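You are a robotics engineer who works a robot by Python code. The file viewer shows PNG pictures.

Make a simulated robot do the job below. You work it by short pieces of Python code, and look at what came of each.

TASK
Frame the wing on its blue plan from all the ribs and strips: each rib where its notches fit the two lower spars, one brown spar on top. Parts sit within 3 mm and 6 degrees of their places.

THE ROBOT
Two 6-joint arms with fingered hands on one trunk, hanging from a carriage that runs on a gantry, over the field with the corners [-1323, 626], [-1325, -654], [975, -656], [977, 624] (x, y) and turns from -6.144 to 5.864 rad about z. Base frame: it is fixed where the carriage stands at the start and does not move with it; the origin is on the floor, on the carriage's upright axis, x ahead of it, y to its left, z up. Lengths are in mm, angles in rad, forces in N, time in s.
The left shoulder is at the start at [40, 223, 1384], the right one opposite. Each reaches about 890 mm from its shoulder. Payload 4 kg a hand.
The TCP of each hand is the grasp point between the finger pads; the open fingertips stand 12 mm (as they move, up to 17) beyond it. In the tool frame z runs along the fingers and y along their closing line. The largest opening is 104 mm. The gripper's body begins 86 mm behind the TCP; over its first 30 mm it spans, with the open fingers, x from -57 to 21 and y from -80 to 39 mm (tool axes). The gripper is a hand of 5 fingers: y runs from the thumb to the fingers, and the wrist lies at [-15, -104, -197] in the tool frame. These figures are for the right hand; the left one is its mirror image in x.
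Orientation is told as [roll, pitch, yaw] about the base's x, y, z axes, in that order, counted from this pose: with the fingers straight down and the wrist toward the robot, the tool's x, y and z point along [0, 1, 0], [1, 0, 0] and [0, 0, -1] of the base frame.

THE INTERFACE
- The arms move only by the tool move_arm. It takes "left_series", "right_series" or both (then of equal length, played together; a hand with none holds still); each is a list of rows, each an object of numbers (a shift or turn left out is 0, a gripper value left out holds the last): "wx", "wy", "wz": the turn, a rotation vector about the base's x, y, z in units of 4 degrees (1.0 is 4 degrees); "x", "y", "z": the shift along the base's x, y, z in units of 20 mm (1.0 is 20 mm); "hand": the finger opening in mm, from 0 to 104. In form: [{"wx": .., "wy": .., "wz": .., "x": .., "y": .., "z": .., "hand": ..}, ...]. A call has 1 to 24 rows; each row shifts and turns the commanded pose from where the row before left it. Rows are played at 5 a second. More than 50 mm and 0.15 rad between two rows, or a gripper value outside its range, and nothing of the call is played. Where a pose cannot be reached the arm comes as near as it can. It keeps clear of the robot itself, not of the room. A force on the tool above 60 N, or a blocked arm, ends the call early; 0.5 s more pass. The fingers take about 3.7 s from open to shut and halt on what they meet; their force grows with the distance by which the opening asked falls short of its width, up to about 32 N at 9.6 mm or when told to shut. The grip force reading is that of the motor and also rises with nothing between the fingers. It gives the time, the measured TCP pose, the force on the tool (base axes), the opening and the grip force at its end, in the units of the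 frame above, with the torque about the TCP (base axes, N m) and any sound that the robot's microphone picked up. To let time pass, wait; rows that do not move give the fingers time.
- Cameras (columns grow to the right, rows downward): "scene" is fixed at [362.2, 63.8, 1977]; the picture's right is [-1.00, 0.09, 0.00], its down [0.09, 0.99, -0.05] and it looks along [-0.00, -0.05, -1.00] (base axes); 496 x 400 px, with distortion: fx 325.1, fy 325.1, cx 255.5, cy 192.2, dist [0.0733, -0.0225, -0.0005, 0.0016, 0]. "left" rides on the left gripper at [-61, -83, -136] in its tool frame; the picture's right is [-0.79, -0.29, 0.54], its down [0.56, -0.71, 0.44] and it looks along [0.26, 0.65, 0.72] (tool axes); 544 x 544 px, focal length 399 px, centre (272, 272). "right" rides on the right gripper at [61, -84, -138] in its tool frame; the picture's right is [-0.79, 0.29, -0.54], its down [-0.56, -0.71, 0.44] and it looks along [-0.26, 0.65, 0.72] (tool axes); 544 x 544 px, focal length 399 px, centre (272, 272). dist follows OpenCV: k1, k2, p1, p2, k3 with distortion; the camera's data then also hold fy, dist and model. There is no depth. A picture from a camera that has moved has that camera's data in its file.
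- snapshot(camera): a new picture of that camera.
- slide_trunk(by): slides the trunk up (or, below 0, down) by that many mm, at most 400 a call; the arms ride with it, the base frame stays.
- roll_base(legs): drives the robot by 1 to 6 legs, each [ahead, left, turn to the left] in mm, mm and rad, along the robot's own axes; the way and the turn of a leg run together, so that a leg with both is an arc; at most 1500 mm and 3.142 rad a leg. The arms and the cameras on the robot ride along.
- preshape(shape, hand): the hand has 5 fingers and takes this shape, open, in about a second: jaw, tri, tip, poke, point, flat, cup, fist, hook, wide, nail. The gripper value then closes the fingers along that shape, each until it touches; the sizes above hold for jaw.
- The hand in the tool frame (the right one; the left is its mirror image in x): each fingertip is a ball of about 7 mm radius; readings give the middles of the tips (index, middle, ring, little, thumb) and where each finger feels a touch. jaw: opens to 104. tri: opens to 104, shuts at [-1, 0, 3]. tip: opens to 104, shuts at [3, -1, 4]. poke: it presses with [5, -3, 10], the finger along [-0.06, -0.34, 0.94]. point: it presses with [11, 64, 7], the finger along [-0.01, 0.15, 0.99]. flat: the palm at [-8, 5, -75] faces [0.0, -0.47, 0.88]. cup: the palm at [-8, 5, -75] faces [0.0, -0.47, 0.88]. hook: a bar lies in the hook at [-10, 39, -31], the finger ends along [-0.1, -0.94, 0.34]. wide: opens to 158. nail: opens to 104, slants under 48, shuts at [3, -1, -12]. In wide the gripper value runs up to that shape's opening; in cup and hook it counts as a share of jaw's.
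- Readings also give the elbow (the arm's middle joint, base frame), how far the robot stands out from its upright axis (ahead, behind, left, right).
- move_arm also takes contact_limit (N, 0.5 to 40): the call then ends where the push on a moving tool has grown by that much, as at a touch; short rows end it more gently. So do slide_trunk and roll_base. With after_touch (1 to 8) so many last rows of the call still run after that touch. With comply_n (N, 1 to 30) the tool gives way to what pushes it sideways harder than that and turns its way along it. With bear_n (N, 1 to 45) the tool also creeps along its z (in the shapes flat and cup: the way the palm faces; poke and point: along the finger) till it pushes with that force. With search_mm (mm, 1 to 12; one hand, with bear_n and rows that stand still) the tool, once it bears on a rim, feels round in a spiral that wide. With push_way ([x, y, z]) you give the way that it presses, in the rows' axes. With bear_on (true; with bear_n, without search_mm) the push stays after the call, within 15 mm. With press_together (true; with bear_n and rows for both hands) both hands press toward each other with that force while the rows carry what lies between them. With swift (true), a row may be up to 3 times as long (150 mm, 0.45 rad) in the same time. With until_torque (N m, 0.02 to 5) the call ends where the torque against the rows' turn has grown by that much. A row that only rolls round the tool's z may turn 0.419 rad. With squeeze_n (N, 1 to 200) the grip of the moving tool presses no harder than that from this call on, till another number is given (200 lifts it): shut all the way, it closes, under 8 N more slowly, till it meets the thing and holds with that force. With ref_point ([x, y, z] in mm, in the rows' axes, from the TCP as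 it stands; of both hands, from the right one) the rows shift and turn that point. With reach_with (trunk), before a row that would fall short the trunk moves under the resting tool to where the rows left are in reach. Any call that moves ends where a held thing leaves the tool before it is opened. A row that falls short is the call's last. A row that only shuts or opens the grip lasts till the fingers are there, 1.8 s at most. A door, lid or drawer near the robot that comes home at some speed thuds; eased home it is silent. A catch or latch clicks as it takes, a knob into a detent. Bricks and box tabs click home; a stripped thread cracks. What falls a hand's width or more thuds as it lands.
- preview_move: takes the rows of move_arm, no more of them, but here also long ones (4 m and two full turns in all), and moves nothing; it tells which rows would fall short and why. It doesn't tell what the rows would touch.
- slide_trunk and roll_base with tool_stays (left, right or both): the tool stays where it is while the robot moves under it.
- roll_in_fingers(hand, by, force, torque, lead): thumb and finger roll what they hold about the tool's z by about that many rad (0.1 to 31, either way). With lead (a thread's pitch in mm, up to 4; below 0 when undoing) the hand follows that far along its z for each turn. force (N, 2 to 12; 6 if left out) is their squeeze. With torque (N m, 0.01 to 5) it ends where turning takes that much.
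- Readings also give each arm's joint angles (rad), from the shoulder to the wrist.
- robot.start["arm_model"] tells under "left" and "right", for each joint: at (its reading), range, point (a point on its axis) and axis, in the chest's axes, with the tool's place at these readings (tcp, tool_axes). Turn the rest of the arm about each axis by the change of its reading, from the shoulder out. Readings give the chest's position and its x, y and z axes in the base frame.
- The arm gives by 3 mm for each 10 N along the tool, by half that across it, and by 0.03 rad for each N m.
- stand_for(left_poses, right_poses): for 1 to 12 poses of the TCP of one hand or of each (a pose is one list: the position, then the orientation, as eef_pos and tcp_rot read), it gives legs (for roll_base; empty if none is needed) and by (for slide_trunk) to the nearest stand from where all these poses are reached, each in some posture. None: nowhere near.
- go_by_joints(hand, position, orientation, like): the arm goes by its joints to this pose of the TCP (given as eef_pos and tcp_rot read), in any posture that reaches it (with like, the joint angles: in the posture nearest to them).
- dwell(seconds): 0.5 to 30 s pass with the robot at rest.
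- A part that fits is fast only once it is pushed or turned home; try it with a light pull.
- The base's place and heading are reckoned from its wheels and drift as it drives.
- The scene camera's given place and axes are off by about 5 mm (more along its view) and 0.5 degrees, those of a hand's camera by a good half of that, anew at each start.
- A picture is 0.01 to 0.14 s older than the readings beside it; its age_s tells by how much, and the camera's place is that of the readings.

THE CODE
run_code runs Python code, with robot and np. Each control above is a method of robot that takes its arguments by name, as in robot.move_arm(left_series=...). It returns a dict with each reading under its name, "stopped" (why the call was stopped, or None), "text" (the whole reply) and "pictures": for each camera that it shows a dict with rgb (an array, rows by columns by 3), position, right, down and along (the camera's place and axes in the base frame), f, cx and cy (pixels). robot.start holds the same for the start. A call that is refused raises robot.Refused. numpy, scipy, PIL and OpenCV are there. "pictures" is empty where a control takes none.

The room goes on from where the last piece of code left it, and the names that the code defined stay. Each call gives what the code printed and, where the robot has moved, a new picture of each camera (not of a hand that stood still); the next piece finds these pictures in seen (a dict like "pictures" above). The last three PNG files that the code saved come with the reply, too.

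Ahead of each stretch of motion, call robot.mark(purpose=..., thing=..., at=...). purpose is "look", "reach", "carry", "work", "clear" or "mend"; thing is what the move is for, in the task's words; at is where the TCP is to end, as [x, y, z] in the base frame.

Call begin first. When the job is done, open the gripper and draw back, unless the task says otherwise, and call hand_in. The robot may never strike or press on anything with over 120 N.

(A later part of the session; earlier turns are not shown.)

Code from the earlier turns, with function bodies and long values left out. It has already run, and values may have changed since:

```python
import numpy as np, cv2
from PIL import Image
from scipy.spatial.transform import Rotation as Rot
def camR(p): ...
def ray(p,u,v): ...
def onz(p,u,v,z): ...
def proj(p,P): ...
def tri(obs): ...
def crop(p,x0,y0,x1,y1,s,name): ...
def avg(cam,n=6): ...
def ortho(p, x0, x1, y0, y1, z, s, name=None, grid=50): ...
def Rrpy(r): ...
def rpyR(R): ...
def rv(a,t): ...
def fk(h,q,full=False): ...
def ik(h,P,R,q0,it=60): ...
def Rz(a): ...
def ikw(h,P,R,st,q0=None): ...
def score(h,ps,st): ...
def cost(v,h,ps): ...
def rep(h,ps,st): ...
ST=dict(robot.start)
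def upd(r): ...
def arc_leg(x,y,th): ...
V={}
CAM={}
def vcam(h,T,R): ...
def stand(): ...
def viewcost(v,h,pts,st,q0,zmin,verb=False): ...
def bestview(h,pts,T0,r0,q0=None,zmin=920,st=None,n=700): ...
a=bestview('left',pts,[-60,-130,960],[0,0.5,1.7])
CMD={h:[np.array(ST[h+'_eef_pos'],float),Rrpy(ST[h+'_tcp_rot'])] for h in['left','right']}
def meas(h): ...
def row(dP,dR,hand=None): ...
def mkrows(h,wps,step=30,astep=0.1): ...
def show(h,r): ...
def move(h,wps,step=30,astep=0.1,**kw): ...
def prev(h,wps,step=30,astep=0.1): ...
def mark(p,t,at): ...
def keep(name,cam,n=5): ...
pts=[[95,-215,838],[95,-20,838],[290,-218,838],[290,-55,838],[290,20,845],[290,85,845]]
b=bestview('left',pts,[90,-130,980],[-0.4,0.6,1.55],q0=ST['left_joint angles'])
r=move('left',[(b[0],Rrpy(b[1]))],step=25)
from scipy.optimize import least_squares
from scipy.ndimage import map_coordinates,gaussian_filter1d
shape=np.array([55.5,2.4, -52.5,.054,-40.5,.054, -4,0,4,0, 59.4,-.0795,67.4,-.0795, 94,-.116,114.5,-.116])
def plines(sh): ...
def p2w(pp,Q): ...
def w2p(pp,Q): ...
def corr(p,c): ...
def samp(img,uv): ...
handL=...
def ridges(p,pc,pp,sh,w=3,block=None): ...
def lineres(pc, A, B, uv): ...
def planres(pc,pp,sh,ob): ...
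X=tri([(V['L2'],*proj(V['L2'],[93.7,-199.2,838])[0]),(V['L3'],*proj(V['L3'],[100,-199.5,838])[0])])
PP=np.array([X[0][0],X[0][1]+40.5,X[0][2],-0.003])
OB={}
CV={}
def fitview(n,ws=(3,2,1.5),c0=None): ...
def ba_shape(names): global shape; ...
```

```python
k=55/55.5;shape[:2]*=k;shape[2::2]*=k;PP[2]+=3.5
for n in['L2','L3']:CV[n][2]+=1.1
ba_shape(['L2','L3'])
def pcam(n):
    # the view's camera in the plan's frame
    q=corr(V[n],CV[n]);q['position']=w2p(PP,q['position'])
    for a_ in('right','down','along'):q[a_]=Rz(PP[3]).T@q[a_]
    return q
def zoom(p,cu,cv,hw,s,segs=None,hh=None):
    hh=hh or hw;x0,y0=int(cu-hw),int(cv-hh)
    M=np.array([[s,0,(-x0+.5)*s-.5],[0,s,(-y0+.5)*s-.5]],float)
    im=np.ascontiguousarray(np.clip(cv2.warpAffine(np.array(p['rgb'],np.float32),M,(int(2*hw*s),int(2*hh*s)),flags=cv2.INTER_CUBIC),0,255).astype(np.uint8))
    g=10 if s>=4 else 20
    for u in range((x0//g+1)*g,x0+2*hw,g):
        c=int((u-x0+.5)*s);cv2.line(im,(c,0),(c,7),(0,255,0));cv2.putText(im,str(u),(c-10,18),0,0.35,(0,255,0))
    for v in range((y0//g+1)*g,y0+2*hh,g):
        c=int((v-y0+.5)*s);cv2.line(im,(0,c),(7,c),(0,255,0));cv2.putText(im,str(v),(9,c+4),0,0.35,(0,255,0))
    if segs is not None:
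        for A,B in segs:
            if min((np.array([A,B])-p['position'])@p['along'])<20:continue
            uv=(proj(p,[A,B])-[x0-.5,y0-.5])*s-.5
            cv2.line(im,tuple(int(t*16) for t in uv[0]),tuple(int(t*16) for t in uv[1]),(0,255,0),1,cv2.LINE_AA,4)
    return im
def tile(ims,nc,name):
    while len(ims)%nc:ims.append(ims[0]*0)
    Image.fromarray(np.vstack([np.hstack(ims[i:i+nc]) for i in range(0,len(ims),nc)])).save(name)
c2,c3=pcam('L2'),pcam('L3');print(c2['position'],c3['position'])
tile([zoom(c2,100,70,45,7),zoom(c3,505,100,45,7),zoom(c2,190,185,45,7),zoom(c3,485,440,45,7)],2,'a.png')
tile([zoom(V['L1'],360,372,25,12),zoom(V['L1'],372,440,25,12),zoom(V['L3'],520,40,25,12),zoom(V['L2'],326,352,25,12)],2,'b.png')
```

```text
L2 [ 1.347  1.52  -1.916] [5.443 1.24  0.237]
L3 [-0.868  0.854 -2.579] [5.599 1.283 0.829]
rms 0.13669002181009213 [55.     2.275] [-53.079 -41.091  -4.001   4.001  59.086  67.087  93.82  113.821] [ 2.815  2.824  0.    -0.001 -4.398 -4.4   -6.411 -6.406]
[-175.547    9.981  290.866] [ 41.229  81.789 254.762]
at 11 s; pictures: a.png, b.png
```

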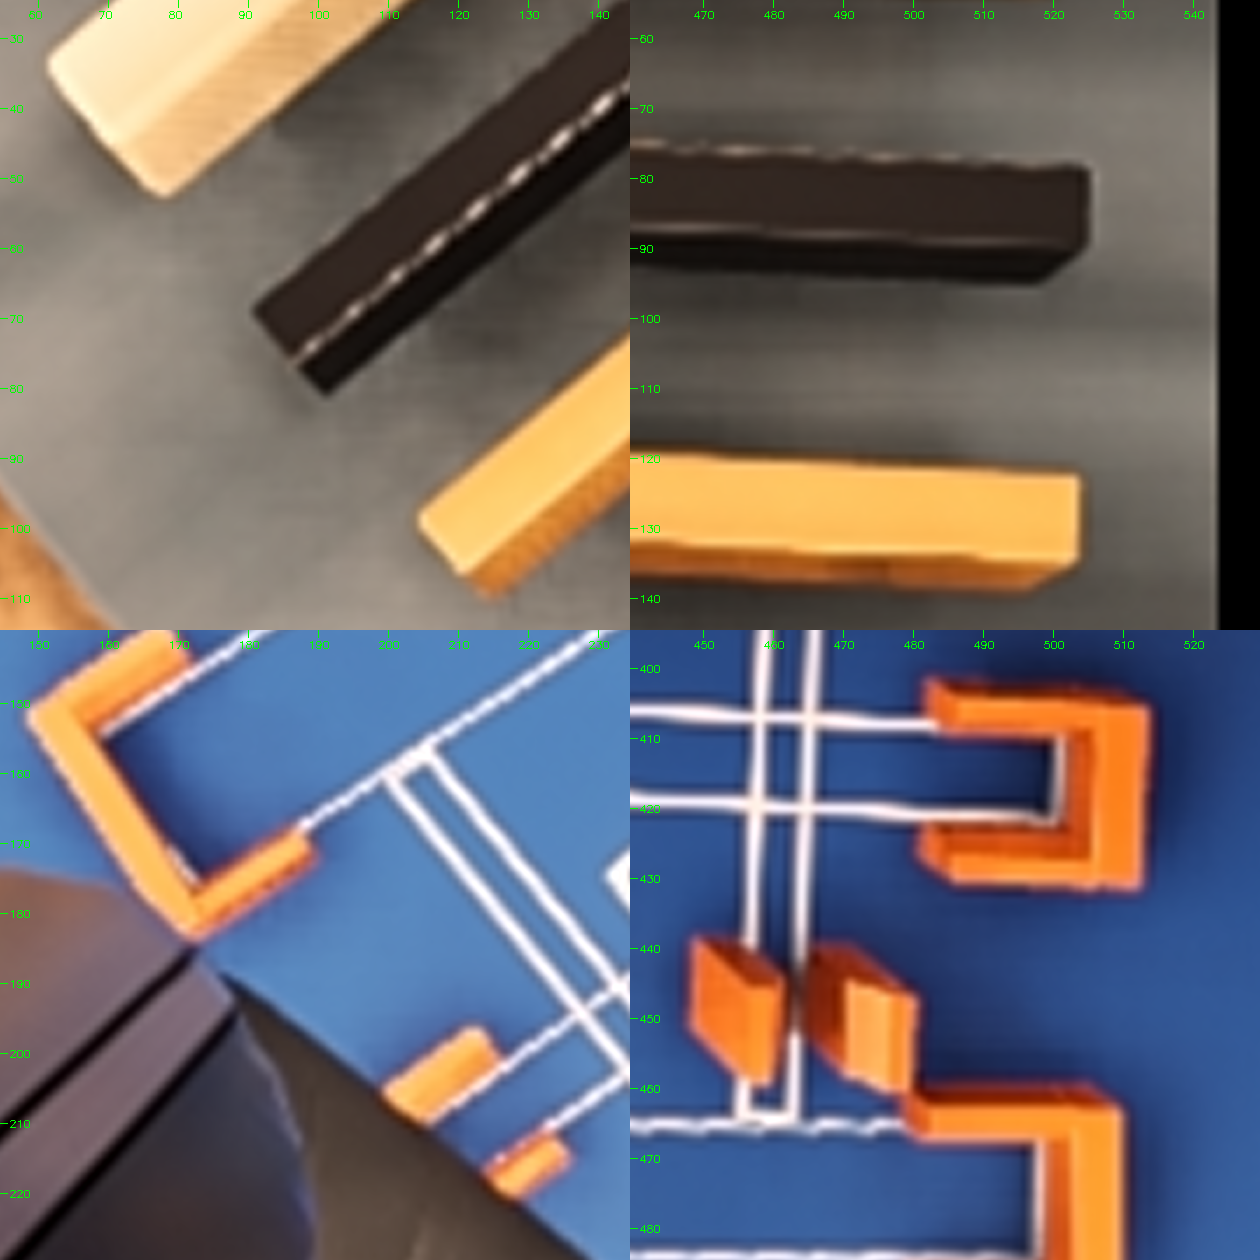

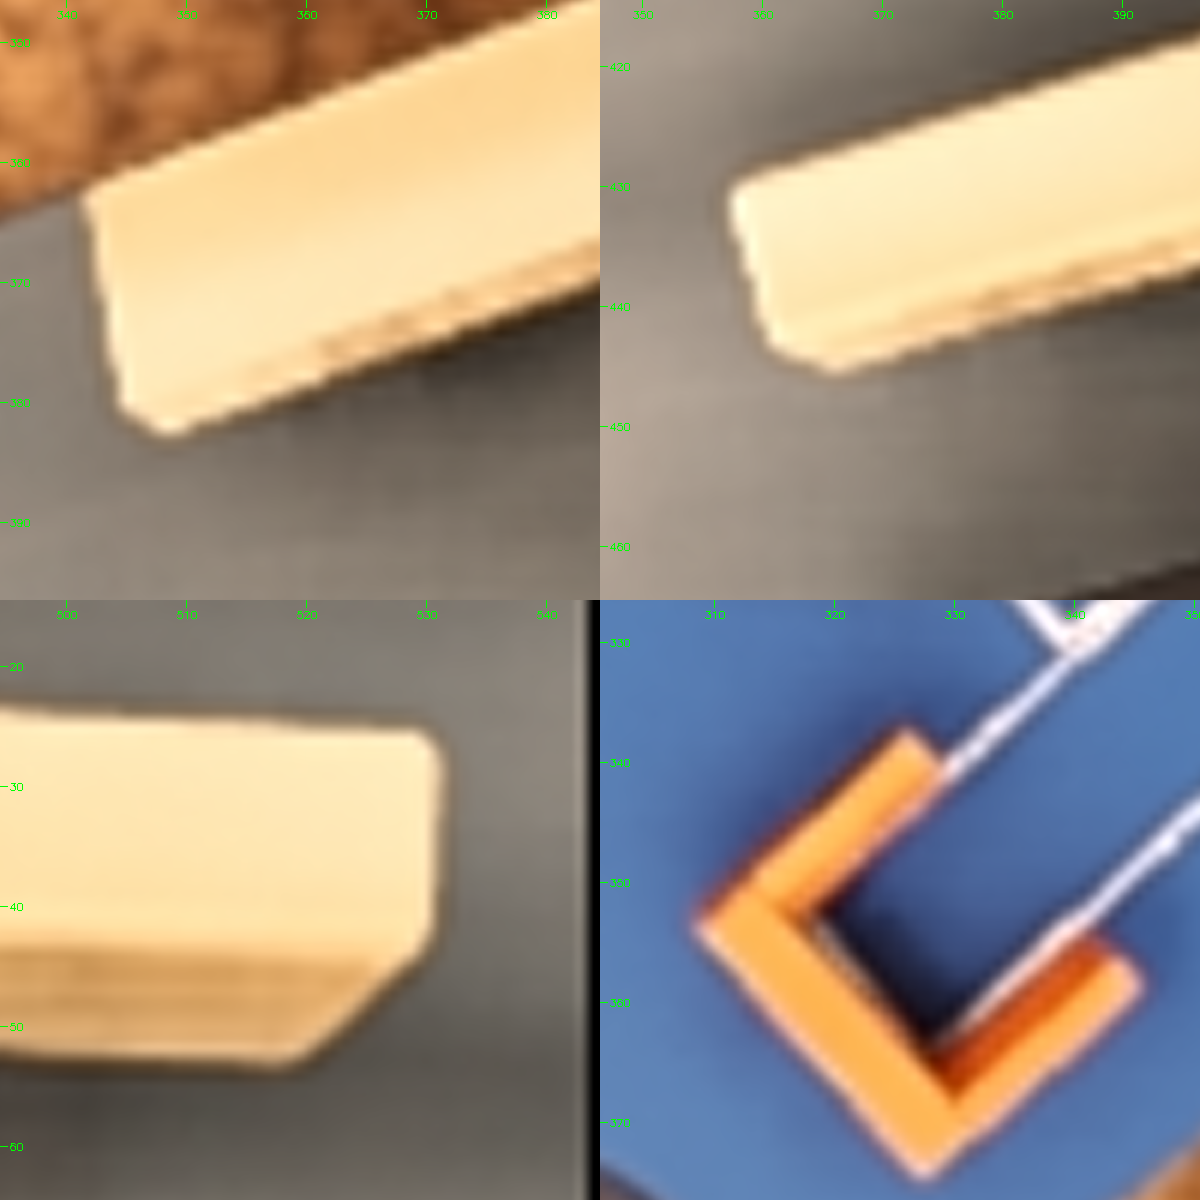

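```python
def yz(obs):
    A=[];b=[]
    for p,u,v in obs:
        o,d=ray(p,u,v);A.append([1,-d[1]/d[2]]);b.append(o[1]-o[2]*d[1]/d[2])
    s=np.linalg.lstsq(np.array(A),np.array(b),rcond=None)[0];return s,[onz(p,u,v,s[1])[0].round(1) for p,u,v in obs]
def ony(p,u,v,y):
    o,d=ray(p,u,v); return o+d*(y-o[1])/d[1]
def onx(p,u,v,x):
    o,d=ray(p,u,v); return o+d*(x-o[0])/d[0]
print('brown far top',yz([(c2,114.2,98.6),(c3,523.5,122.6)]))
print('brown near top',yz([(c2,120.5,107),(c3,523.4,134.8)]))
print('brown near bot',yz([(c2,124.8,110),(c3,517,138.8)]))
print('black far top',yz([(c2,90.5,68.8),(c3,525.3,78.3)]))
print('black near bot',yz([(c2,101.2,81),(c3,517.5,95.2)]))
print('LE far top',yz([(c2,61,33.3),(c3,531,25.3)]))
print('LE near bot',yz([(c2,78,53),(c3,519,53.4)]))
for z in(10,12,14,16,18):
    print(z,onz(c2,114.2,98.6,z),onz(c3,523.5,122.6,z),onz(c3,523.4,134.8,z), ony(c3,517,138.8,onz(c3,523.4,134.8,z)[1]),onx(c3,517,138.8,onz(c3,523.4,134.8,z)[0]))
print('line ends',onz(c3,500.5,416,0),onz(c3,498,475,0),onz(c2,319.5,355,0))
print('pocket',onz(c3,481.5,422.3,0),onz(c3,482,401.5,0),onz(c3,481,427,0))
for z in (4,5,6):print(z,onz(c3,485.3,426.8,z),onz(c3,485.3,408.6,z),onz(c3,505.7,409.3,z),onz(c3,505,427.2,z),onz(c3,513.5,405.5,z),onz(c3,512.5,431.3,z))
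print('clip',onz(c3,448.7,438.3,0),onz(c3,448.2,451,0),onz(c3,471,439.3,0))
for z in (9,11,13):print(z,onz(c3,480.3,447,z),onz(c3,456.5,459.8,z),onz(c3,470.5,445.5,z))
```

```text
brown far top (array([185.605,   3.991]), [np.float64(-187.0), np.float64(193.6)])
brown near top (array([177.938,   3.917]), [np.float64(-187.3), np.float64(193.9)])
brown near bot (array([177.077,  -1.071]), [np.float64(-186.5), np.float64(193.0)])
black far top (array([213.535,   4.162]), [np.float64(-186.6), np.float64(193.4)])
black near bot (array([205.366,  -1.509]), [np.float64(-186.4), np.float64(192.3)])
LE far top (array([245.428,   6.857]), [np.float64(-186.7), np.float64(193.8)])
LE near bot (array([231.327,   0.331]), [np.float64(-186.4), np.float64(190.9)])
10 [-186.751  181.926   10.   ] [189.94  183.117  10.   ] [190.217 175.606  10.   ] [190.635 175.606   2.879] [190.217 175.343   3.583]
12 [-186.671  180.702   12.   ] [188.724 182.289  12.   ] [188.999 174.839  12.   ] [189.414 174.839   4.937] [188.999 174.579   5.636]
14 [-186.591  179.477   14.   ] [187.509 181.461  14.   ] [187.782 174.073  14.   ] [188.193 174.073   6.995] [187.782 173.814   7.688]
16 [-186.511  178.253   16.   ] [186.294 180.633  16.   ] [186.564 173.306  16.   ] [186.972 173.306   9.053] [186.564 173.05    9.741]
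18 [-186.432  177.029   18.   ] [185.079 179.805  18.   ] [185.347 172.539  18.   ] [185.751 172.539  11.112] [185.347 172.286  11.793]
line ends [189.864  -0.379   0.   ] [189.98  -37.784   0.   ] [-189.993  -53.276    0.   ]
pocket [178.006  -4.989   0.   ] [177.718   8.205   0.   ] [177.826  -7.981   0.   ]
4 [178.357  -6.309   4.   ] [177.837   5.037   4.   ] [190.583   5.255   4.   ] [190.653  -5.925   4.   ] [195.341   7.874   4.   ] [195.445  -8.238   4.   ]
5 [177.81   -5.958   5.   ] [177.293   5.343   5.   ] [189.988   5.56    5.   ] [190.058  -5.575   5.   ] [194.726   8.169   5.   ] [194.83   -7.879   5.   ]
6 [177.264  -5.606   6.   ] [176.748   5.649   6.   ] [189.392   5.865   6.   ] [189.462  -5.225   6.   ] [194.111   8.464   6.   ] [194.215  -7.52    6.   ]
clip [157.684 -16.192   0.   ] [157.741 -24.245   0.   ] [171.847 -16.094   0.   ]
9 [173.133 -17.043   9.   ] [158.948 -25.607   9.   ] [167.102 -16.437   9.   ]
11 [172.059 -16.239  11.   ] [157.99  -24.733  11.   ] [166.077 -15.638  11.   ]
13 [170.986 -15.434  13.   ] [157.032 -23.859  13.   ] [165.053 -14.838  13.   ]
at 11 s; pictures: none, as the robot has not moved
```

```python
RS=Rrpy([0,0,np.pi/2+PP[3]])
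g=p2w(PP,[3,105,70])
mark('reach','lower brown spar',p2w(PP,[3,182,6]))
r=move('left',[(g,RS)],step=20,astep=0.09)
keep('L4','left');fitview('L4',(3,2,1.5),CV['L3'])
```

```text
t 13.7 stopped: None | pos [99.7, -57.4, 905.0] rot [0.004, -0.001, 1.564] | cmd [101.8 -56.1 904.6] [0.    0.    1.568]
  F [-0.6, 0.5, -1.0] T [0.0, -0.01, -0.02] open 17.2 grip 0.1 
  tips [[-6.3, 15.7, 3.8], [9.8, 15.5, 3.6], [25.6, -6.9, -54.1], [42.4, -9.9, -61.5], [-0.3, -17.0, 2.7]] 
  q [-0.129, 0.229, 0.0, 1.991, 0.288, -1.206, -0.091] chest [480.4, -435.4, 1383.1]
  > left joints allow a turn about the tool's z of: [1.745, -2.269]
L4 cam in tool [ -63.926  -82.829 -134.94 ]
L4 105 rms 0.16 [-4.5   -0.565 -6.321  0.013  0.01  -0.005]
at 14 s; pictures: scene, left
```

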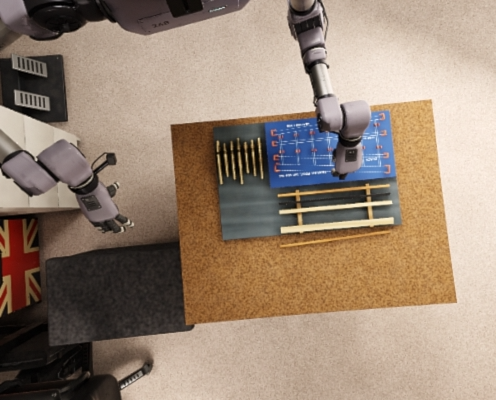

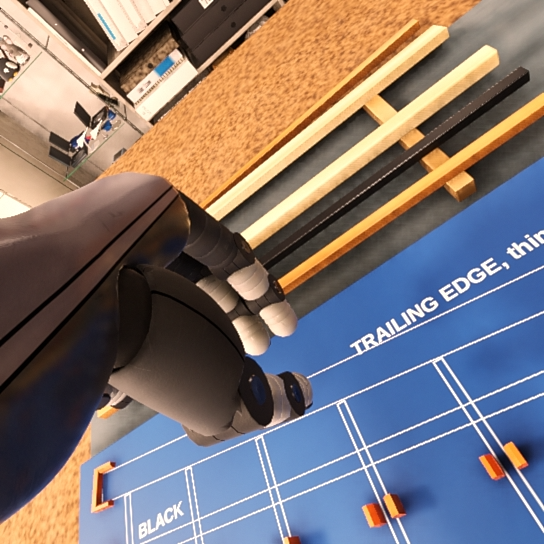

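```python
def handmask(p):
    hp=p.get('hp',handL).copy()
    if p['cam']=='right' and 'hp' not in p:hp[:,0]=544-hp[:,0]
    return hp
def visible(p,pc,W,uv,m=4):
    H,Wd=p['rgb'].shape[:2]
    ok=(uv.min(1)>6)&(uv[:,0]<Wd-7)&(uv[:,1]<H-7)&((W-pc['position'])@pc['along']>30)
    if p['cam']!='scene':
        hp=handmask(p);ok&=np.array([cv2.pointPolygonTest(hp,(float(a),float(b)),True)<-m for a,b in uv])
    return ok
def ridges(p,pc,pp,sh,w=3,block=None):
    img=np.minimum(p['rgb'][...,0],p['rgb'][...,2]).astype(float);blue=(p['rgb'][...,2]-p['rgb'][...,0]).astype(float)
    out=[];L=plines(sh);ll=sh[2:].reshape(8,2);ts=np.arange(-w-2,w+2.01,0.25)
    for i,(A,B) in enumerate(L):
        if block and i in block:continue
        n=int(np.linalg.norm(B-A)/2);Q=A+(B-A)*np.linspace(0,1,n)[:,None]
        if i<8: ok=np.abs((Q[:,0]+sh[0]*3.5)%sh[0]-sh[0]/2)>6
        else: ok=np.abs(Q[:,1:2]-(ll[:,0]+Q[:,0:1]*ll[:,1])).min(1)>3
        if i==7: ok&=(Q[:,0]<15)|(Q[:,0]>90)
        Q=Q[ok];W=p2w(pp,Q);uv=proj(pc,W);e=(B-A)/np.linalg.norm(B-A);d=proj(pc,p2w(pp,Q+e))-uv;d/=np.linalg.norm(d,axis=1)[:,None];nn=d[:,::-1]*[1,-1]
        sc=np.abs(((proj(pc,p2w(pp,Q+np.cross(e,[0,0,1])))-uv)*nn).sum(1))
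        ok=visible(p,pc,W,uv)&(sc>0.7)
        uv,nn=uv[ok],nn[ok]*np.maximum(1,sc[ok]/1.5)[:,None]
        if not len(uv):continue
        G=uv[:,None,:]+ts[None,:,None]*nn[:,None,:];pr=samp(img,G);bl=samp(blue,G)
        for j in range(len(uv)):
            y=gaussian_filter1d(pr[j],2.2)
            ks=[k for k in range(8,len(ts)-8) if y[k]>=y[k-1] and y[k]>y[k+1] and y[k]-max(y[k-8],y[k+8])>25 and min(bl[j,k-8],bl[j,k+8])>8]
            if not ks:continue
            k=min(ks,key=lambda k:abs(ts[k]));t=ts[k]+0.25*0.5*(y[k-1]-y[k+1])/(y[k-1]-2*y[k]+y[k+1])
            out.append((i,*(uv[j]+t*nn[j])))
    return np.array(out).reshape(-1,3)
BLOCK=set()
def fitview(n,ws=(4,2,1.2),c0=None):
    c=CM.copy() if c0 is None else c0.copy();cp=c.copy()
    for w in ws:
        ob=ridges(V[n],corr(V[n],c),PP,shape,w,V[n].setdefault('block',set(BLOCK)))
        r=least_squares(lambda c:np.r_[planres(corr(V[n],c),PP,shape,ob),(c-cp)/[2,2,2,.004,.004,.004]*0.5],c,loss='soft_l1',f_scale=0.4,x_scale=[1,1,1,.004,.004,.004]);c=r.x
    OB[n]=ob;CV[n]=c;print(n,len(ob),'rms',np.sqrt(np.mean(r.fun[:-6]**2)).round(2),c[:3],c[3:]*1000)
CM=(CV['L2']+CV['L3'])/2
for n in['L2','L3','L4']:fitview(n)
ba_shape(['L2','L3','L4'])
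c4=pcam('L4')
Image.fromarray(zoom(c4,272,272,272,2.4,plines(shape))).save('a.png')
def tipsegs(p):
    return [(p['T']+p['R']@t+7*(np.cos(a_)*p['right']+np.sin(a_)*p['down']),p['T']+p['R']@t+7*(np.cos(a_+.3)*p['right']+np.sin(a_+.3)*p['down'])) for t in p['tips'][[0,1,4]] for a_ in np.arange(0,6.28,.6)]
p=dict(V['L4']);p.update(vcam('left',p['T'],p['R']));p['position']=p['T']+p['R']@[-61,-83,-136]
p1=dict(V['L1']);p1.update(vcam('left',p1['T'],p1['R']));p1['position']=p1['T']+p1['R']@[-61,-83,-136]
tile([zoom(p,272,355,70,5,tipsegs(p)),zoom(c4,470,60,70,5),zoom(p1,240,260,70,5,tipsegs(p1)),zoom(p1,320,480,70,5,tipsegs(p1))],2,'b.png')
```

```text
L2 1077 rms 0.12 [ 1.292  1.494 -1.897] [5.381 1.421 0.287]
L3 583 rms 0.16 [-0.863  0.949 -2.625] [5.95  1.236 0.793]
L4 202 rms 0.13 [ 0.006  0.114 -0.552] [7.134 4.364 0.158]
L2 [ 1.35   1.516 -1.92 ] [5.433 1.231 0.238]
L3 [-0.811  0.943 -2.613] [5.932 1.072 0.819]
L4 [-0.111 -0.194 -0.395] [5.722 5.142 0.618]
rms 0.13465306953023534 [55.     2.273] [-53.077 -41.085  -3.999   3.999  59.088  67.094  93.827 113.813] [ 2.82   2.831  0.001 -0.001 -4.394 -4.395 -6.414 -6.416]
at 14 s; pictures: a.png, b.png
```

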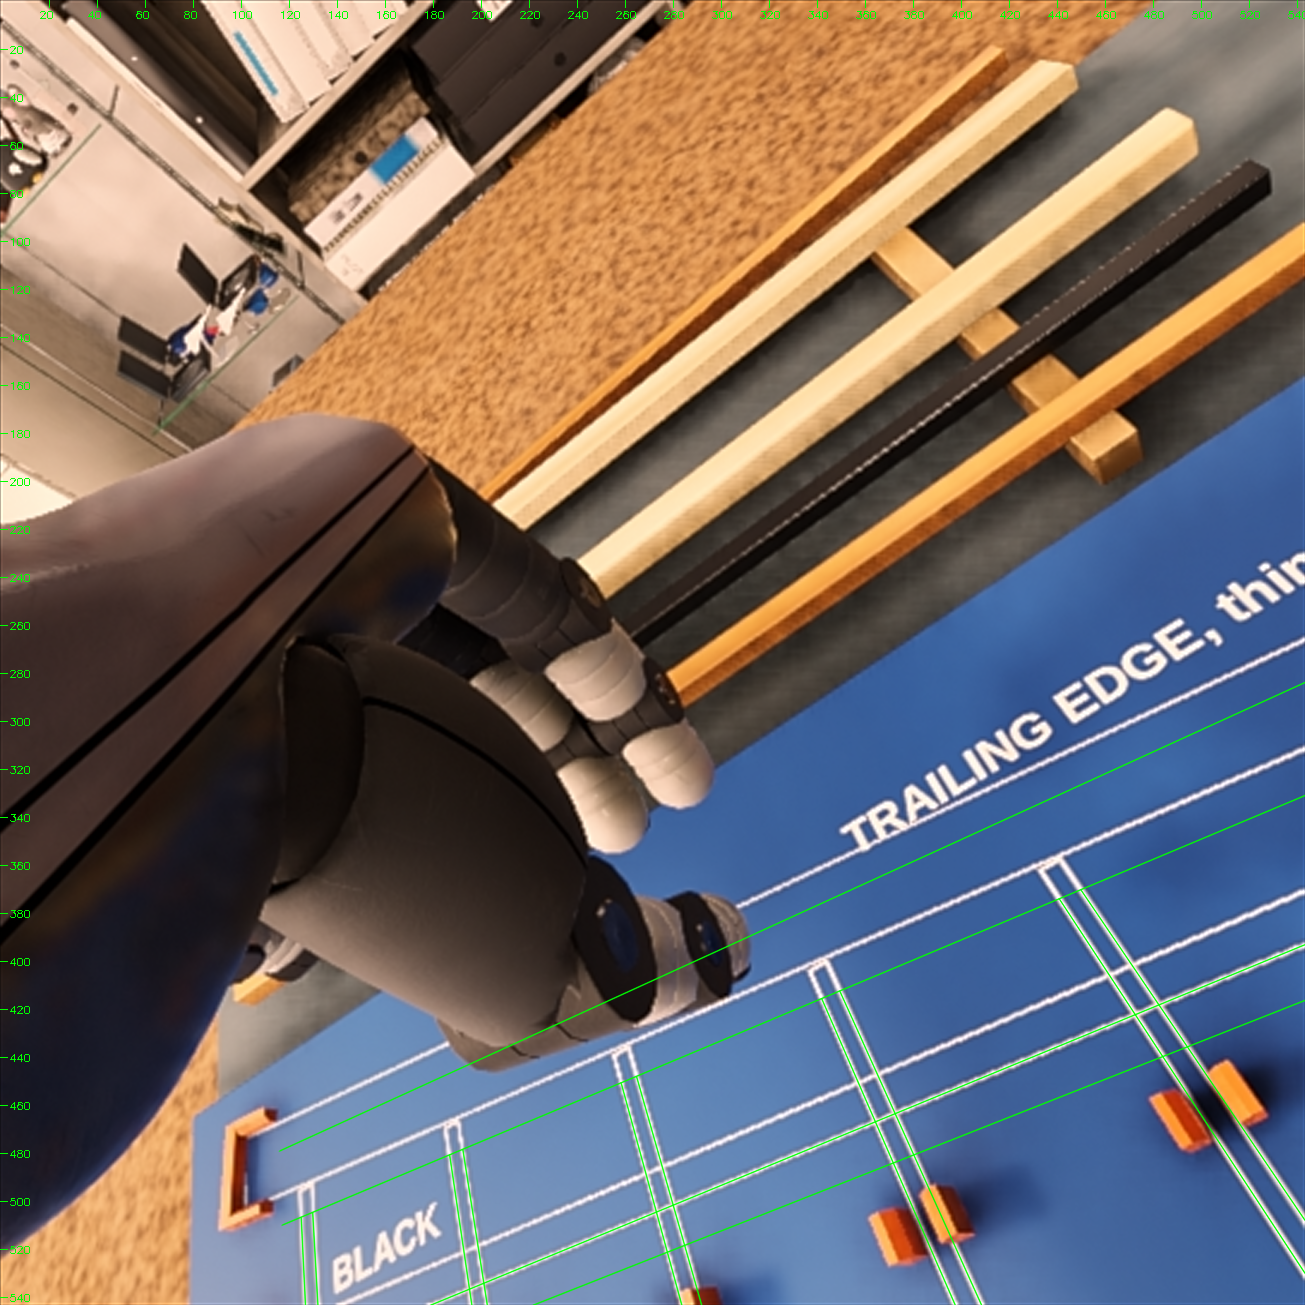

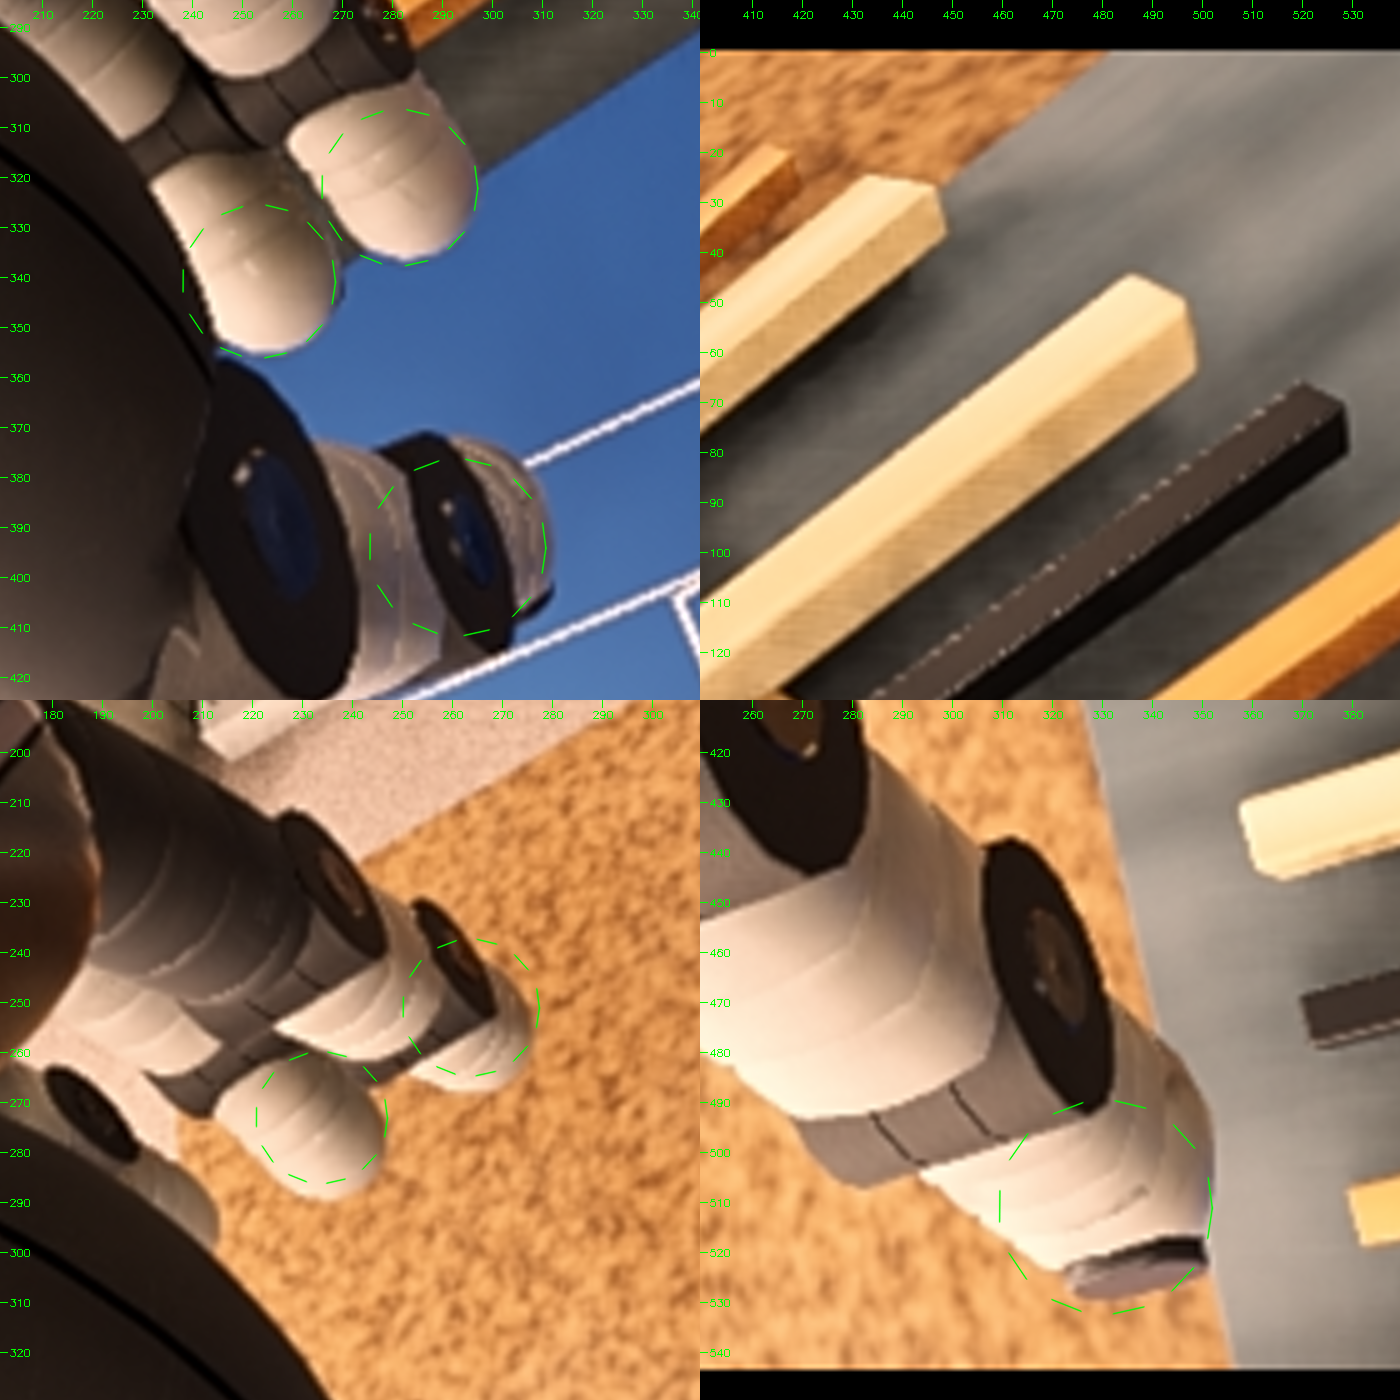

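```python
def fitrob(n,c0=None,rng=(-8,-4,0,4,8)):
    c0=CM if c0 is None else c0;best=None;M=camR(V[n]);V[n].setdefault('block',set(BLOCK))
    for dy in rng:
        for dx in (-4,0,4):
            c=c0.copy();c[:3]+=M.T@[dx,dy,0];ob=ridges(V[n],corr(V[n],c),PP,shape,3,V[n]['block'])
            if best is None or len(ob)>best[0]:best=(len(ob),c)
    fitview(n,(3,2,1.2),best[1])
fitrob('L4');ba_shape(['L2','L3','L4'])
for n in['L2','L3','L4']:print(n,'world shift',camR(V[n])@CV[n][:3],'rot',camR(V[n])@CV[n][3:]*1000)
c2,c3,c4=pcam('L2'),pcam('L3'),pcam('L4')
print('black tip far top',tri([(c3,525.3,78.3),(c4,520,65.7)]),'near bot',tri([(c3,517.5,95.2),(c4,529.5,80)]))
print('LE tip far top',tri([(c3,531,25.3),(c4,486,44)]),'near bot',tri([(c3,519,53.4),(c4,498.8,63.5)]))
print('bar',tri([(c3,415.5,153),(c4,475.5,193)]))
p_=onz(c4,448.7,36,-2);print('TE near bot',p_,'near top',ony(c4,446.3,26.8,p_[1]),'far top',ony(c4,432.7,24.3,p_[1]+20),onx(c4,432.7,24.3,p_[0]))
Image.fromarray(zoom(c4,272,272,272,2,plines(shape))).save('a.png')
```

```text
L4 455 rms 0.11 [ 2.322  5.419 -5.544] [5.564 4.775 0.934]
L2 [ 1.314  1.502 -1.903] [5.391 1.362 0.244]
L3 [-0.841  0.985 -2.626] [6.086 1.159 0.767]
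L4 [ 2.223  5.252 -5.484] [4.839 5.329 1.163]
rms 0.1304528950026666 [55.     2.272] [-53.076 -41.085  -3.999   3.999  59.088  67.091  93.826 113.807] [ 2.821  2.831  0.    -0.001 -4.395 -4.396 -6.411 -6.411]
L2 world shift [ 0.083 -2.022  1.872] rot [ 3.285 -4.479 -0.357]
L3 world shift [-0.779 -1.029  2.627] rot [ 6.13  -0.864 -0.8  ]
L4 world shift [ 0.195 -7.898  0.426] rot [ 0.489 -4.399 -5.795]
black tip far top (array([192.592, 212.884,   5.487]), [0.0, 0.0]) near bot (array([192.551, 205.606,  -1.923]), [0.02, 0.02])
LE tip far top (array([192.709, 244.286,   8.692]), [0.01, 0.01]) near bot (array([191.371, 231.731,  -0.241]), [0.04, 0.04])
bar (array([130.743, 168.724, -14.95 ]), [2.31, 2.31])
TE near bot [192.673 290.082  -2.   ] near top [192.69  290.082   5.793] far top [192.682 310.082   1.147] [192.673 310.061   1.162]
at 14 s; pictures: a.png
```

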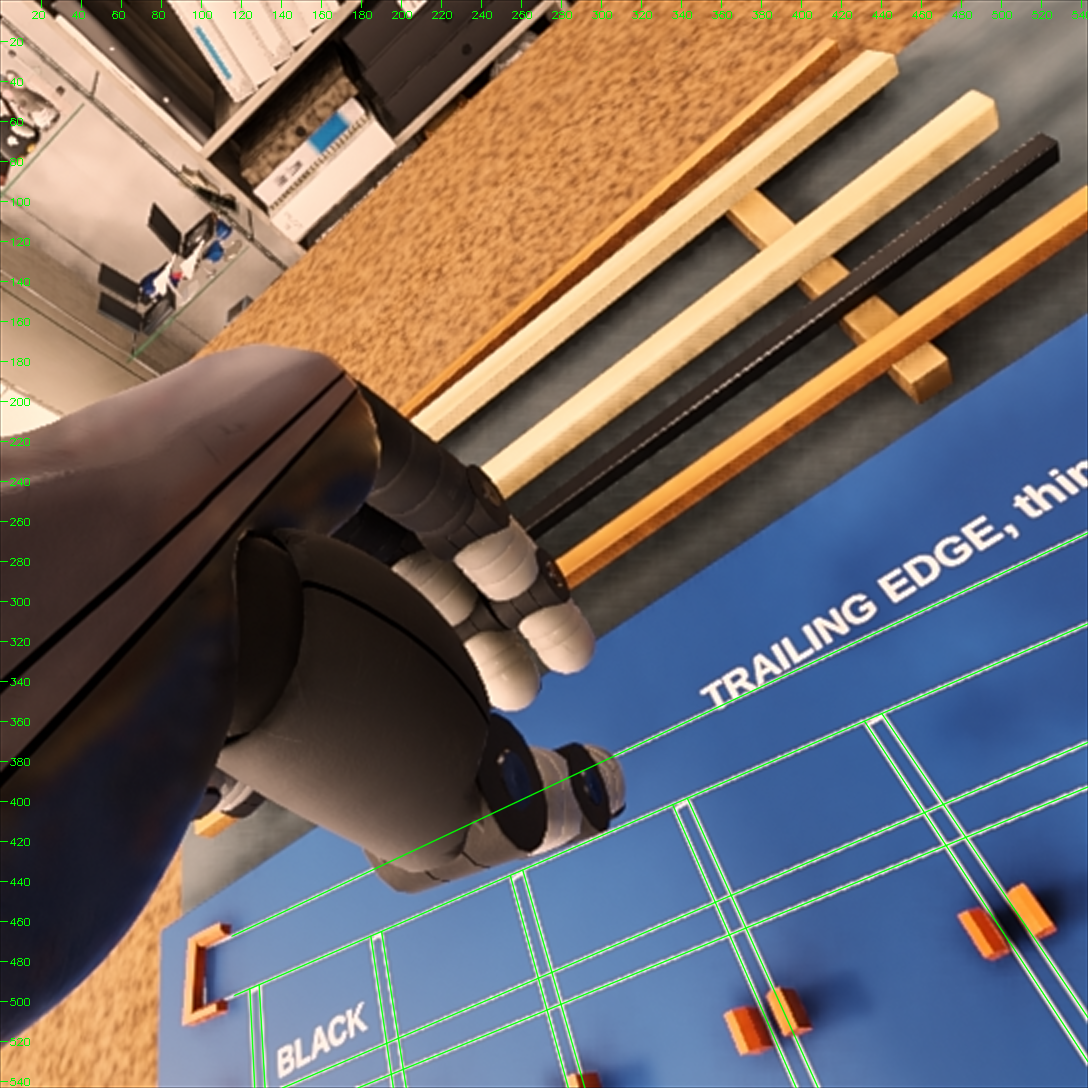

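```python
def edges(pc,A,B,w=2.5,step=3,thr=8,wt=None,m=4):
    # sub-pixel edge points near the picture of A-B; wt: signed colour weights, else the colour gradient's size
    A=np.array(A,float);B=np.array(B,float);n=max(3,int(np.linalg.norm(B-A)/step));Q=A+(B-A)*np.linspace(0,1,n)[:,None]
    uv=proj(pc,Q);d=proj(pc,Q+(B-A)/500)-uv;d/=np.linalg.norm(d,axis=1)[:,None];nn=d[:,::-1]*[1,-1]
    ok=visible(pc,pc,Q,uv,m);uv,nn=uv[ok],nn[ok]
    if not len(uv):return np.zeros((0,2))
    ts=np.arange(-w-1.5,w+1.51,0.25);G=uv[:,None,:]+ts[None,:,None]*nn[:,None,:]
    g=np.stack([gaussian_filter1d(samp(pc['rgb'][...,k].astype(float),G),2,axis=1,order=1)*4 for k in range(3)],-1)
    g=np.linalg.norm(g,axis=2) if wt is None else g@np.array(wt,float);out=[]
    for j in range(len(uv)):
        y=g[j];k=6+int(np.argmax(y[6:-6]))
        if y[k]>thr and y[k]>=y[k-1] and y[k]>y[k+1]: out.append(uv[j]+nn[j]*(ts[k]+0.125*(y[k-1]-y[k+1])/(y[k-1]-2*y[k]+y[k+1])))
    return np.array(out).reshape(-1,2)
def fitmodel(fn,x0,cams,ws=(3,1.5),prior=None,verb=True,step=3):
    x=np.array(x0,float)
    for w in ws:
        obs=[(pc,i,edges(pc,s[0],s[1],w,step,wt=s[2] if len(s)>2 else None)) for pc in cams for i,s in enumerate(fn(x))];obs=[o for o in obs if len(o[2])]
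        def f(x_):
            S=fn(x_);o=[lineres(pc,np.array(S[i][0],float),np.array(S[i][1],float),uv) for pc,i,uv in obs]
            if prior is not None:o.append((x_-x0)/np.array(prior)*1.0)
            return np.concatenate(o)
        r=least_squares(f,x,loss='cauchy',f_scale=0.4,x_scale='jac');x=r.x
    if verb:print('  fit',x,'n',[len(o[2]) for o in obs],'med',np.median(np.abs(r.fun)).round(2))
    return x
def xline(x): return [([-180,x[0]-x[1],x[2]],[180,x[0]+x[1],x[2]])]
EL={}
for nm,x0 in dict(brF=[185.3,0,4],brN=[177.4,0,-2],blF=[213.3,0,4],blN=[205.5,0,-2],leF=[244.5,0,8],leN=[232.3,0,-1],plan=[153,0,0]).items():
    print(nm,end='');EL[nm]=xline(fitmodel(xline,x0,[c2,c3,c4]))[0]
print(onz(c3,400,20,-2),onz(c3,423.5,10,-2),onz(c3,419,135,-2),onz(c3,49,45,-2),onz(c3,34,45,-2))
tile([zoom(c3,408,140,25,12),zoom(c4,462,187,25,12),zoom(c3,42,125,25,12),zoom(c2,203,60,25,12)],2,'b.png')
```

```text
brF  fit [184.969   0.047   5.77 ] n [33, 104, 58] med 0.07
brN  fit [177.096   0.047  -1.724] n [38, 105, 57] med 0.09
blF  fit [212.744  -0.13    5.563] n [22, 103, 58] med 0.18
blN  fit [205.351  -0.006  -1.708] n [27, 102, 60] med 0.08
leF  fit [243.633   0.042   9.339] n [8, 81, 62] med 0.06
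leN  fit [232.568   0.061  -1.545] n [16, 106, 61] med 0.09
plan  fit [152.682   0.104  -0.315] n [47, 104, 60] med 0.09
[114.688 250.757  -2.   ] [129.544 257.977  -2.   ] [130.451 176.83   -2.   ] [-111.694  223.631   -2.   ] [-121.435  223.163   -2.   ]
at 14 s; pictures: b.png
```

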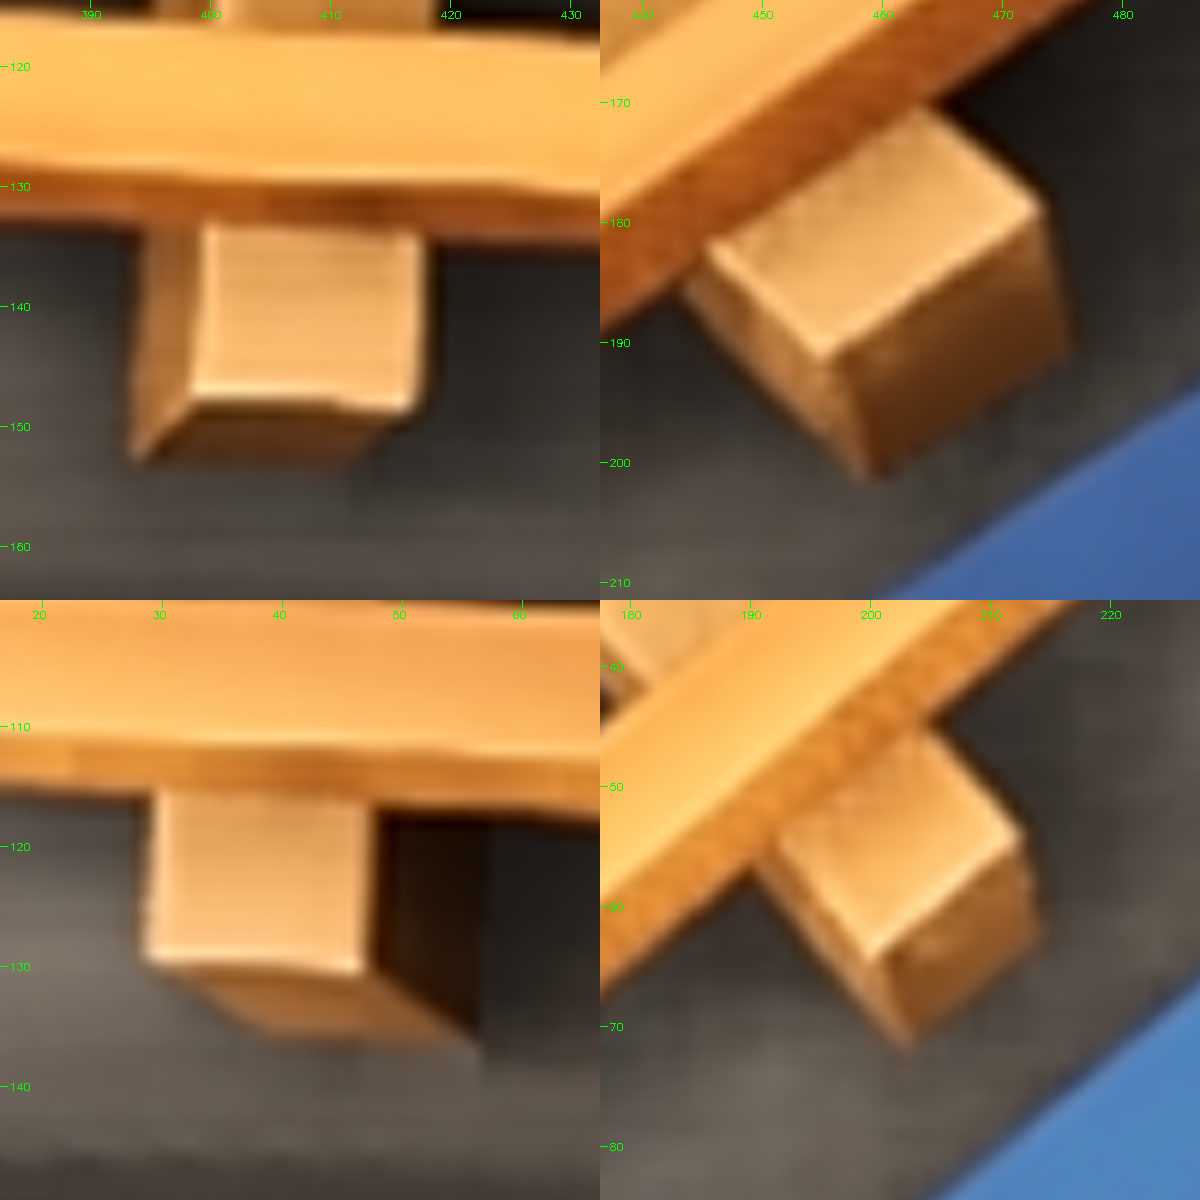

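```python
print(tri([(c3,393.3,153),(c4,458.7,201.5)]),tri([(c3,56.7,136.7),(c2,214.3,62.5)]),tri([(c3,417,149),(c4,473.5,178.7)]),tri([(c3,46.8,130.6),(c2,212.7,54)]))
def barR(x): return [([x[0],a_,x[1]],[x[0],b_,x[1]]) for a_,b_ in[(169,176),(194,203),(222,230)]]
x=fitmodel(barR,[129.5,-2],[c3,c4],step=1)
for i,s in enumerate(barR(x)):EL['bar%d'%i]=s
TN=np.array([-61.,-83,-136]);RN=CAM['left'][1]
def toolread(p):
    # mean of the two readings of the tool's pose
    Rc=Rot.from_matrix(camR(p)@RN.T).as_matrix();Tc=p['position']-Rc@TN
    return (Tc+p['T'])/2,Rot.from_matrix((Rc+p['R'])/2).as_matrix(),Tc,Rc
for n in['L1','L2','L3','L4']:
    t=toolread(V[n]);print(n,V[n]['T'],t[2],rpyR(V[n]['R']),rpyR(t[3]))
def handeye(names,which=0):
    def f(x):
        o=[x[:3]/4,x[3:6]/0.006];tm=TN+x[:3];Rm=RN@Rot.from_rotvec(x[3:6]).as_matrix();pp=PP+x[6:10]
        for n in names:
            pc=pcam(n);R=Rz(pp[3])@camR(pc)@Rm.T;T=p2w(pp,pc['position'])-R@tm;t=toolread(V[n])
            Tr,Rr=[(t[0],t[1]),(t[2],t[3]),(V[n]['T'],V[n]['R'])][which]
            o+=[(T-Tr)/0.6,Rot.from_matrix(R@Rr.T).as_rotvec()/0.002]
        return np.concatenate(o)
    r=least_squares(f,np.zeros(10),x_scale='jac');print('mount',r.x[:3],r.x[3:6]*1000,'plan',r.x[6:]);print(r.fun[6:].reshape(-1,6)*[.6,.6,.6,2,2,2]);return r.x
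for w in(1,2,0):HE=handeye(['L2','L3','L4'],w)
```

```text
(array([117.529, 167.778, -12.469]), [0.08, 0.08]) (array([-110.382,  168.375,  -14.237]), [0.13, 0.13]) (array([129.491, 167.576,  -1.535]), [0.06, 0.06]) (array([-109.956,  167.83 ,   -1.882]), [0.07, 0.07])
  fit [128.331   2.073] n [7, 9, 8, 7, 8, 8] med 0.09
L1 [ -41.5   73.7 1058. ] [ -42.605   75.259 1057.928] [0.001 0.    1.748] [0.002 0.001 1.748]
L2 [-100.6 -174.   956.9] [-100.601 -174.313  956.605] [-0.322  0.692  1.283] [-0.319  0.696  1.284]
L3 [ 141.7 -112.7  920.3] [ 143.345 -113.277  919.797] [-0.339  0.697  2.01 ] [-0.338  0.702  2.011]
L4 [ 99.7 -57.4 905. ] [101.988 -57.683 903.947] [ 0.004 -0.001  1.564] [0.007 0.001 1.567]
mount [-3.778 -4.63  -6.002] [ 5.041  2.382 -0.259] plan [2.461 2.722 5.962 0.001]
[[ 0.569  0.307 -0.427  0.913  0.571  0.589]
 [ 0.341  0.396  0.282  0.98   1.277  0.07 ]
 [-0.91  -0.703  0.145 -2.185 -1.082 -1.098]]
mount [-3.838 -5.338 -6.201] [ 0.478  1.726 -0.695] plan [0.841 1.995 7.104 0.002]
[[-0.334  0.061 -0.356  0.599  0.452  0.282]
 [ 0.224  0.304  0.145  0.522 -0.364  0.195]
 [ 0.111 -0.365  0.211 -0.838  0.104 -0.188]]
mount [-3.807 -4.984 -6.101] [ 2.76   2.055 -0.475] plan [1.65  2.358 6.533 0.001]
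[[ 0.117  0.184 -0.392  0.756  0.512  0.435]
 [ 0.282  0.35   0.214  0.75   0.457  0.133]
 [-0.399 -0.535  0.178 -1.511 -0.489 -0.644]]
at 14 s; pictures: none, as the robot has not moved
```

```python
for i,s in enumerate(barR([129.5,-1.7])):EL['bar%d'%i]=s
def setplan(pp):
    # change the plan's assumed place, keeping each view's pose relative to the plan
    global PP
    old={n:pcam(n) for n in CV};PP=np.array(pp,float)
    for n,q in old.items():
        M=Rot.from_matrix(camR(V[n])).as_matrix()
        CV[n]=np.r_[M.T@(p2w(PP,q['position'])-V[n]['position']),Rot.from_matrix(M.T@Rz(PP[3])@camR(q)).as_rotvec()]
setplan(PP+HE[6:10])
TM=TN+[-2.9,-3.8,-4.8];RM=RN@Rot.from_rotvec(HE[3:6]).as_matrix();CM=CV['L4'].copy()
def toolp(n):
    pc=pcam(n);R=camR(pc)@RM.T;return pc['position']-R@TM,R
OFF=[np.zeros(3),np.eye(3)]
def sync(n):
    T,R=toolp(n);OFF[0]=T-w2p(PP,CMD['left'][0]);OFF[1]=R@(Rz(PP[3]).T@CMD['left'][1]).T
    t=toolread(V[n])
    print(n,'tool in plan',T,np.degrees(rpyR(R)),'| minus cmd',OFF[0],Rot.from_matrix(OFF[1]).as_rotvec()*1000,'| minus read',T-w2p(PP,t[0]),Rot.from_matrix(R@(Rz(PP[3]).T@t[1]).T).as_rotvec()*1000)
def W(T,R=None,*a): return (p2w(PP,np.array(T,float)-OFF[0]),None if R is None else Rz(PP[3])@OFF[1].T@R)+tuple(a)
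def RY(deg): return Rrpy([0,0,np.radians(deg)])
def fitall(n,els=(),ws=(4,2,1.2),c0=None):
    c=CM.copy() if c0 is None else c0.copy();cp=c.copy();V[n].setdefault('block',set(BLOCK))
    for w in ws:
        CV[n]=c;ob=ridges(V[n],corr(V[n],c),PP,shape,w,V[n]['block']);pc=pcam(n)
        eo=[(p2w(PP,EL[e][0]),p2w(PP,EL[e][1]),edges(pc,EL[e][0],EL[e][1],w*1.3,1 if e.startswith('bar') else 3)) for e in els];eo=[e for e in eo if len(e[2])]
        def f(c):
            q=corr(V[n],c);return np.concatenate([planres(q,PP,shape,ob) if len(ob) else []]+[lineres(q,*e) for e in eo]+[(c-cp)/[1.5,1.5,1.5,.003,.003,.003]*0.7])
        r=least_squares(f,c,loss='soft_l1',f_scale=0.4,x_scale=[1,1,1,.004,.004,.004]);c=r.x
    OB[n]=ob;CV[n]=c;print(n,len(ob),[len(e[2]) for e in eo],'rms',np.sqrt(np.mean(r.fun[:-6]**2)).round(2),c[:3],c[3:]*1000)
sync('L4');print(CM)
RACK=['brF','brN','blF','blN','leF','leN','plan','bar0','bar1','bar2']
mark('reach','lower brown spar',W([3.5,181,6])[0])
r=move('left',[W([3.5,160,48],RY(90)),W([3.5,181,24],RY(90),None,12)],step=20)
keep('L5','left');fitall('L5',RACK);sync('L5')
Image.fromarray(zoom(pcam('L5'),272,272,272,2,list(plines(shape))+[EL[e] for e in RACK])).save('a.png')
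```

```text
L4 tool in plan [ 1.036 99.445 64.797] [ 0.278  0.08  89.753] | minus cmd [-0.473 -3.19   1.331] [-1.38   4.851 -2.835] | minus read [ 0.509 -1.721  1.476] [-1.511 -0.492 -0.644]
[-0.79  -0.229 -8.984  0.004  0.005  0.   ]
t 15.4 stopped: None | pos [104.0, 25.4, 865.0] rot [-0.007, 0.003, 1.575] | cmd [104.4  25.5 863.8] [-0.005 -0.001  1.572]
  F [-0.6, -0.1, 0.1] T [0.0, -0.02, 0.02] open 17.2 grip 0.0 
  tips [[-6.3, 15.7, 3.8], [9.8, 15.5, 3.6], [25.6, -6.9, -54.1], [42.4, -9.9, -61.5], [-0.3, -17.0, 2.7]] 
  q [0.112, 0.11, 0.0, 1.628, 0.229, -1.105, -0.183] chest [480.3, -435.5, 1383.1]
  > left joints allow a turn about the tool's z of: [2.094, -2.967]
L5 cam in tool [ -61.195  -83.259 -134.526]
L5 5 [73, 73, 47, 63, 50, 47, 71, 9, 8] rms 0.19 [ -0.549  -1.37  -10.159] [ 4.357  5.852 -1.58 ]
L5 tool in plan [  4.215 181.88   25.379] [-0.5    0.358 90.211] | minus cmd [ 0.242 -2.31   2.71 ] [-7.61  -3.907  0.86 ] | minus read [ 0.687 -1.927  2.314] [-1.896 -2.806 -1.875]
at 15 s; pictures: scene, left, a.png
```

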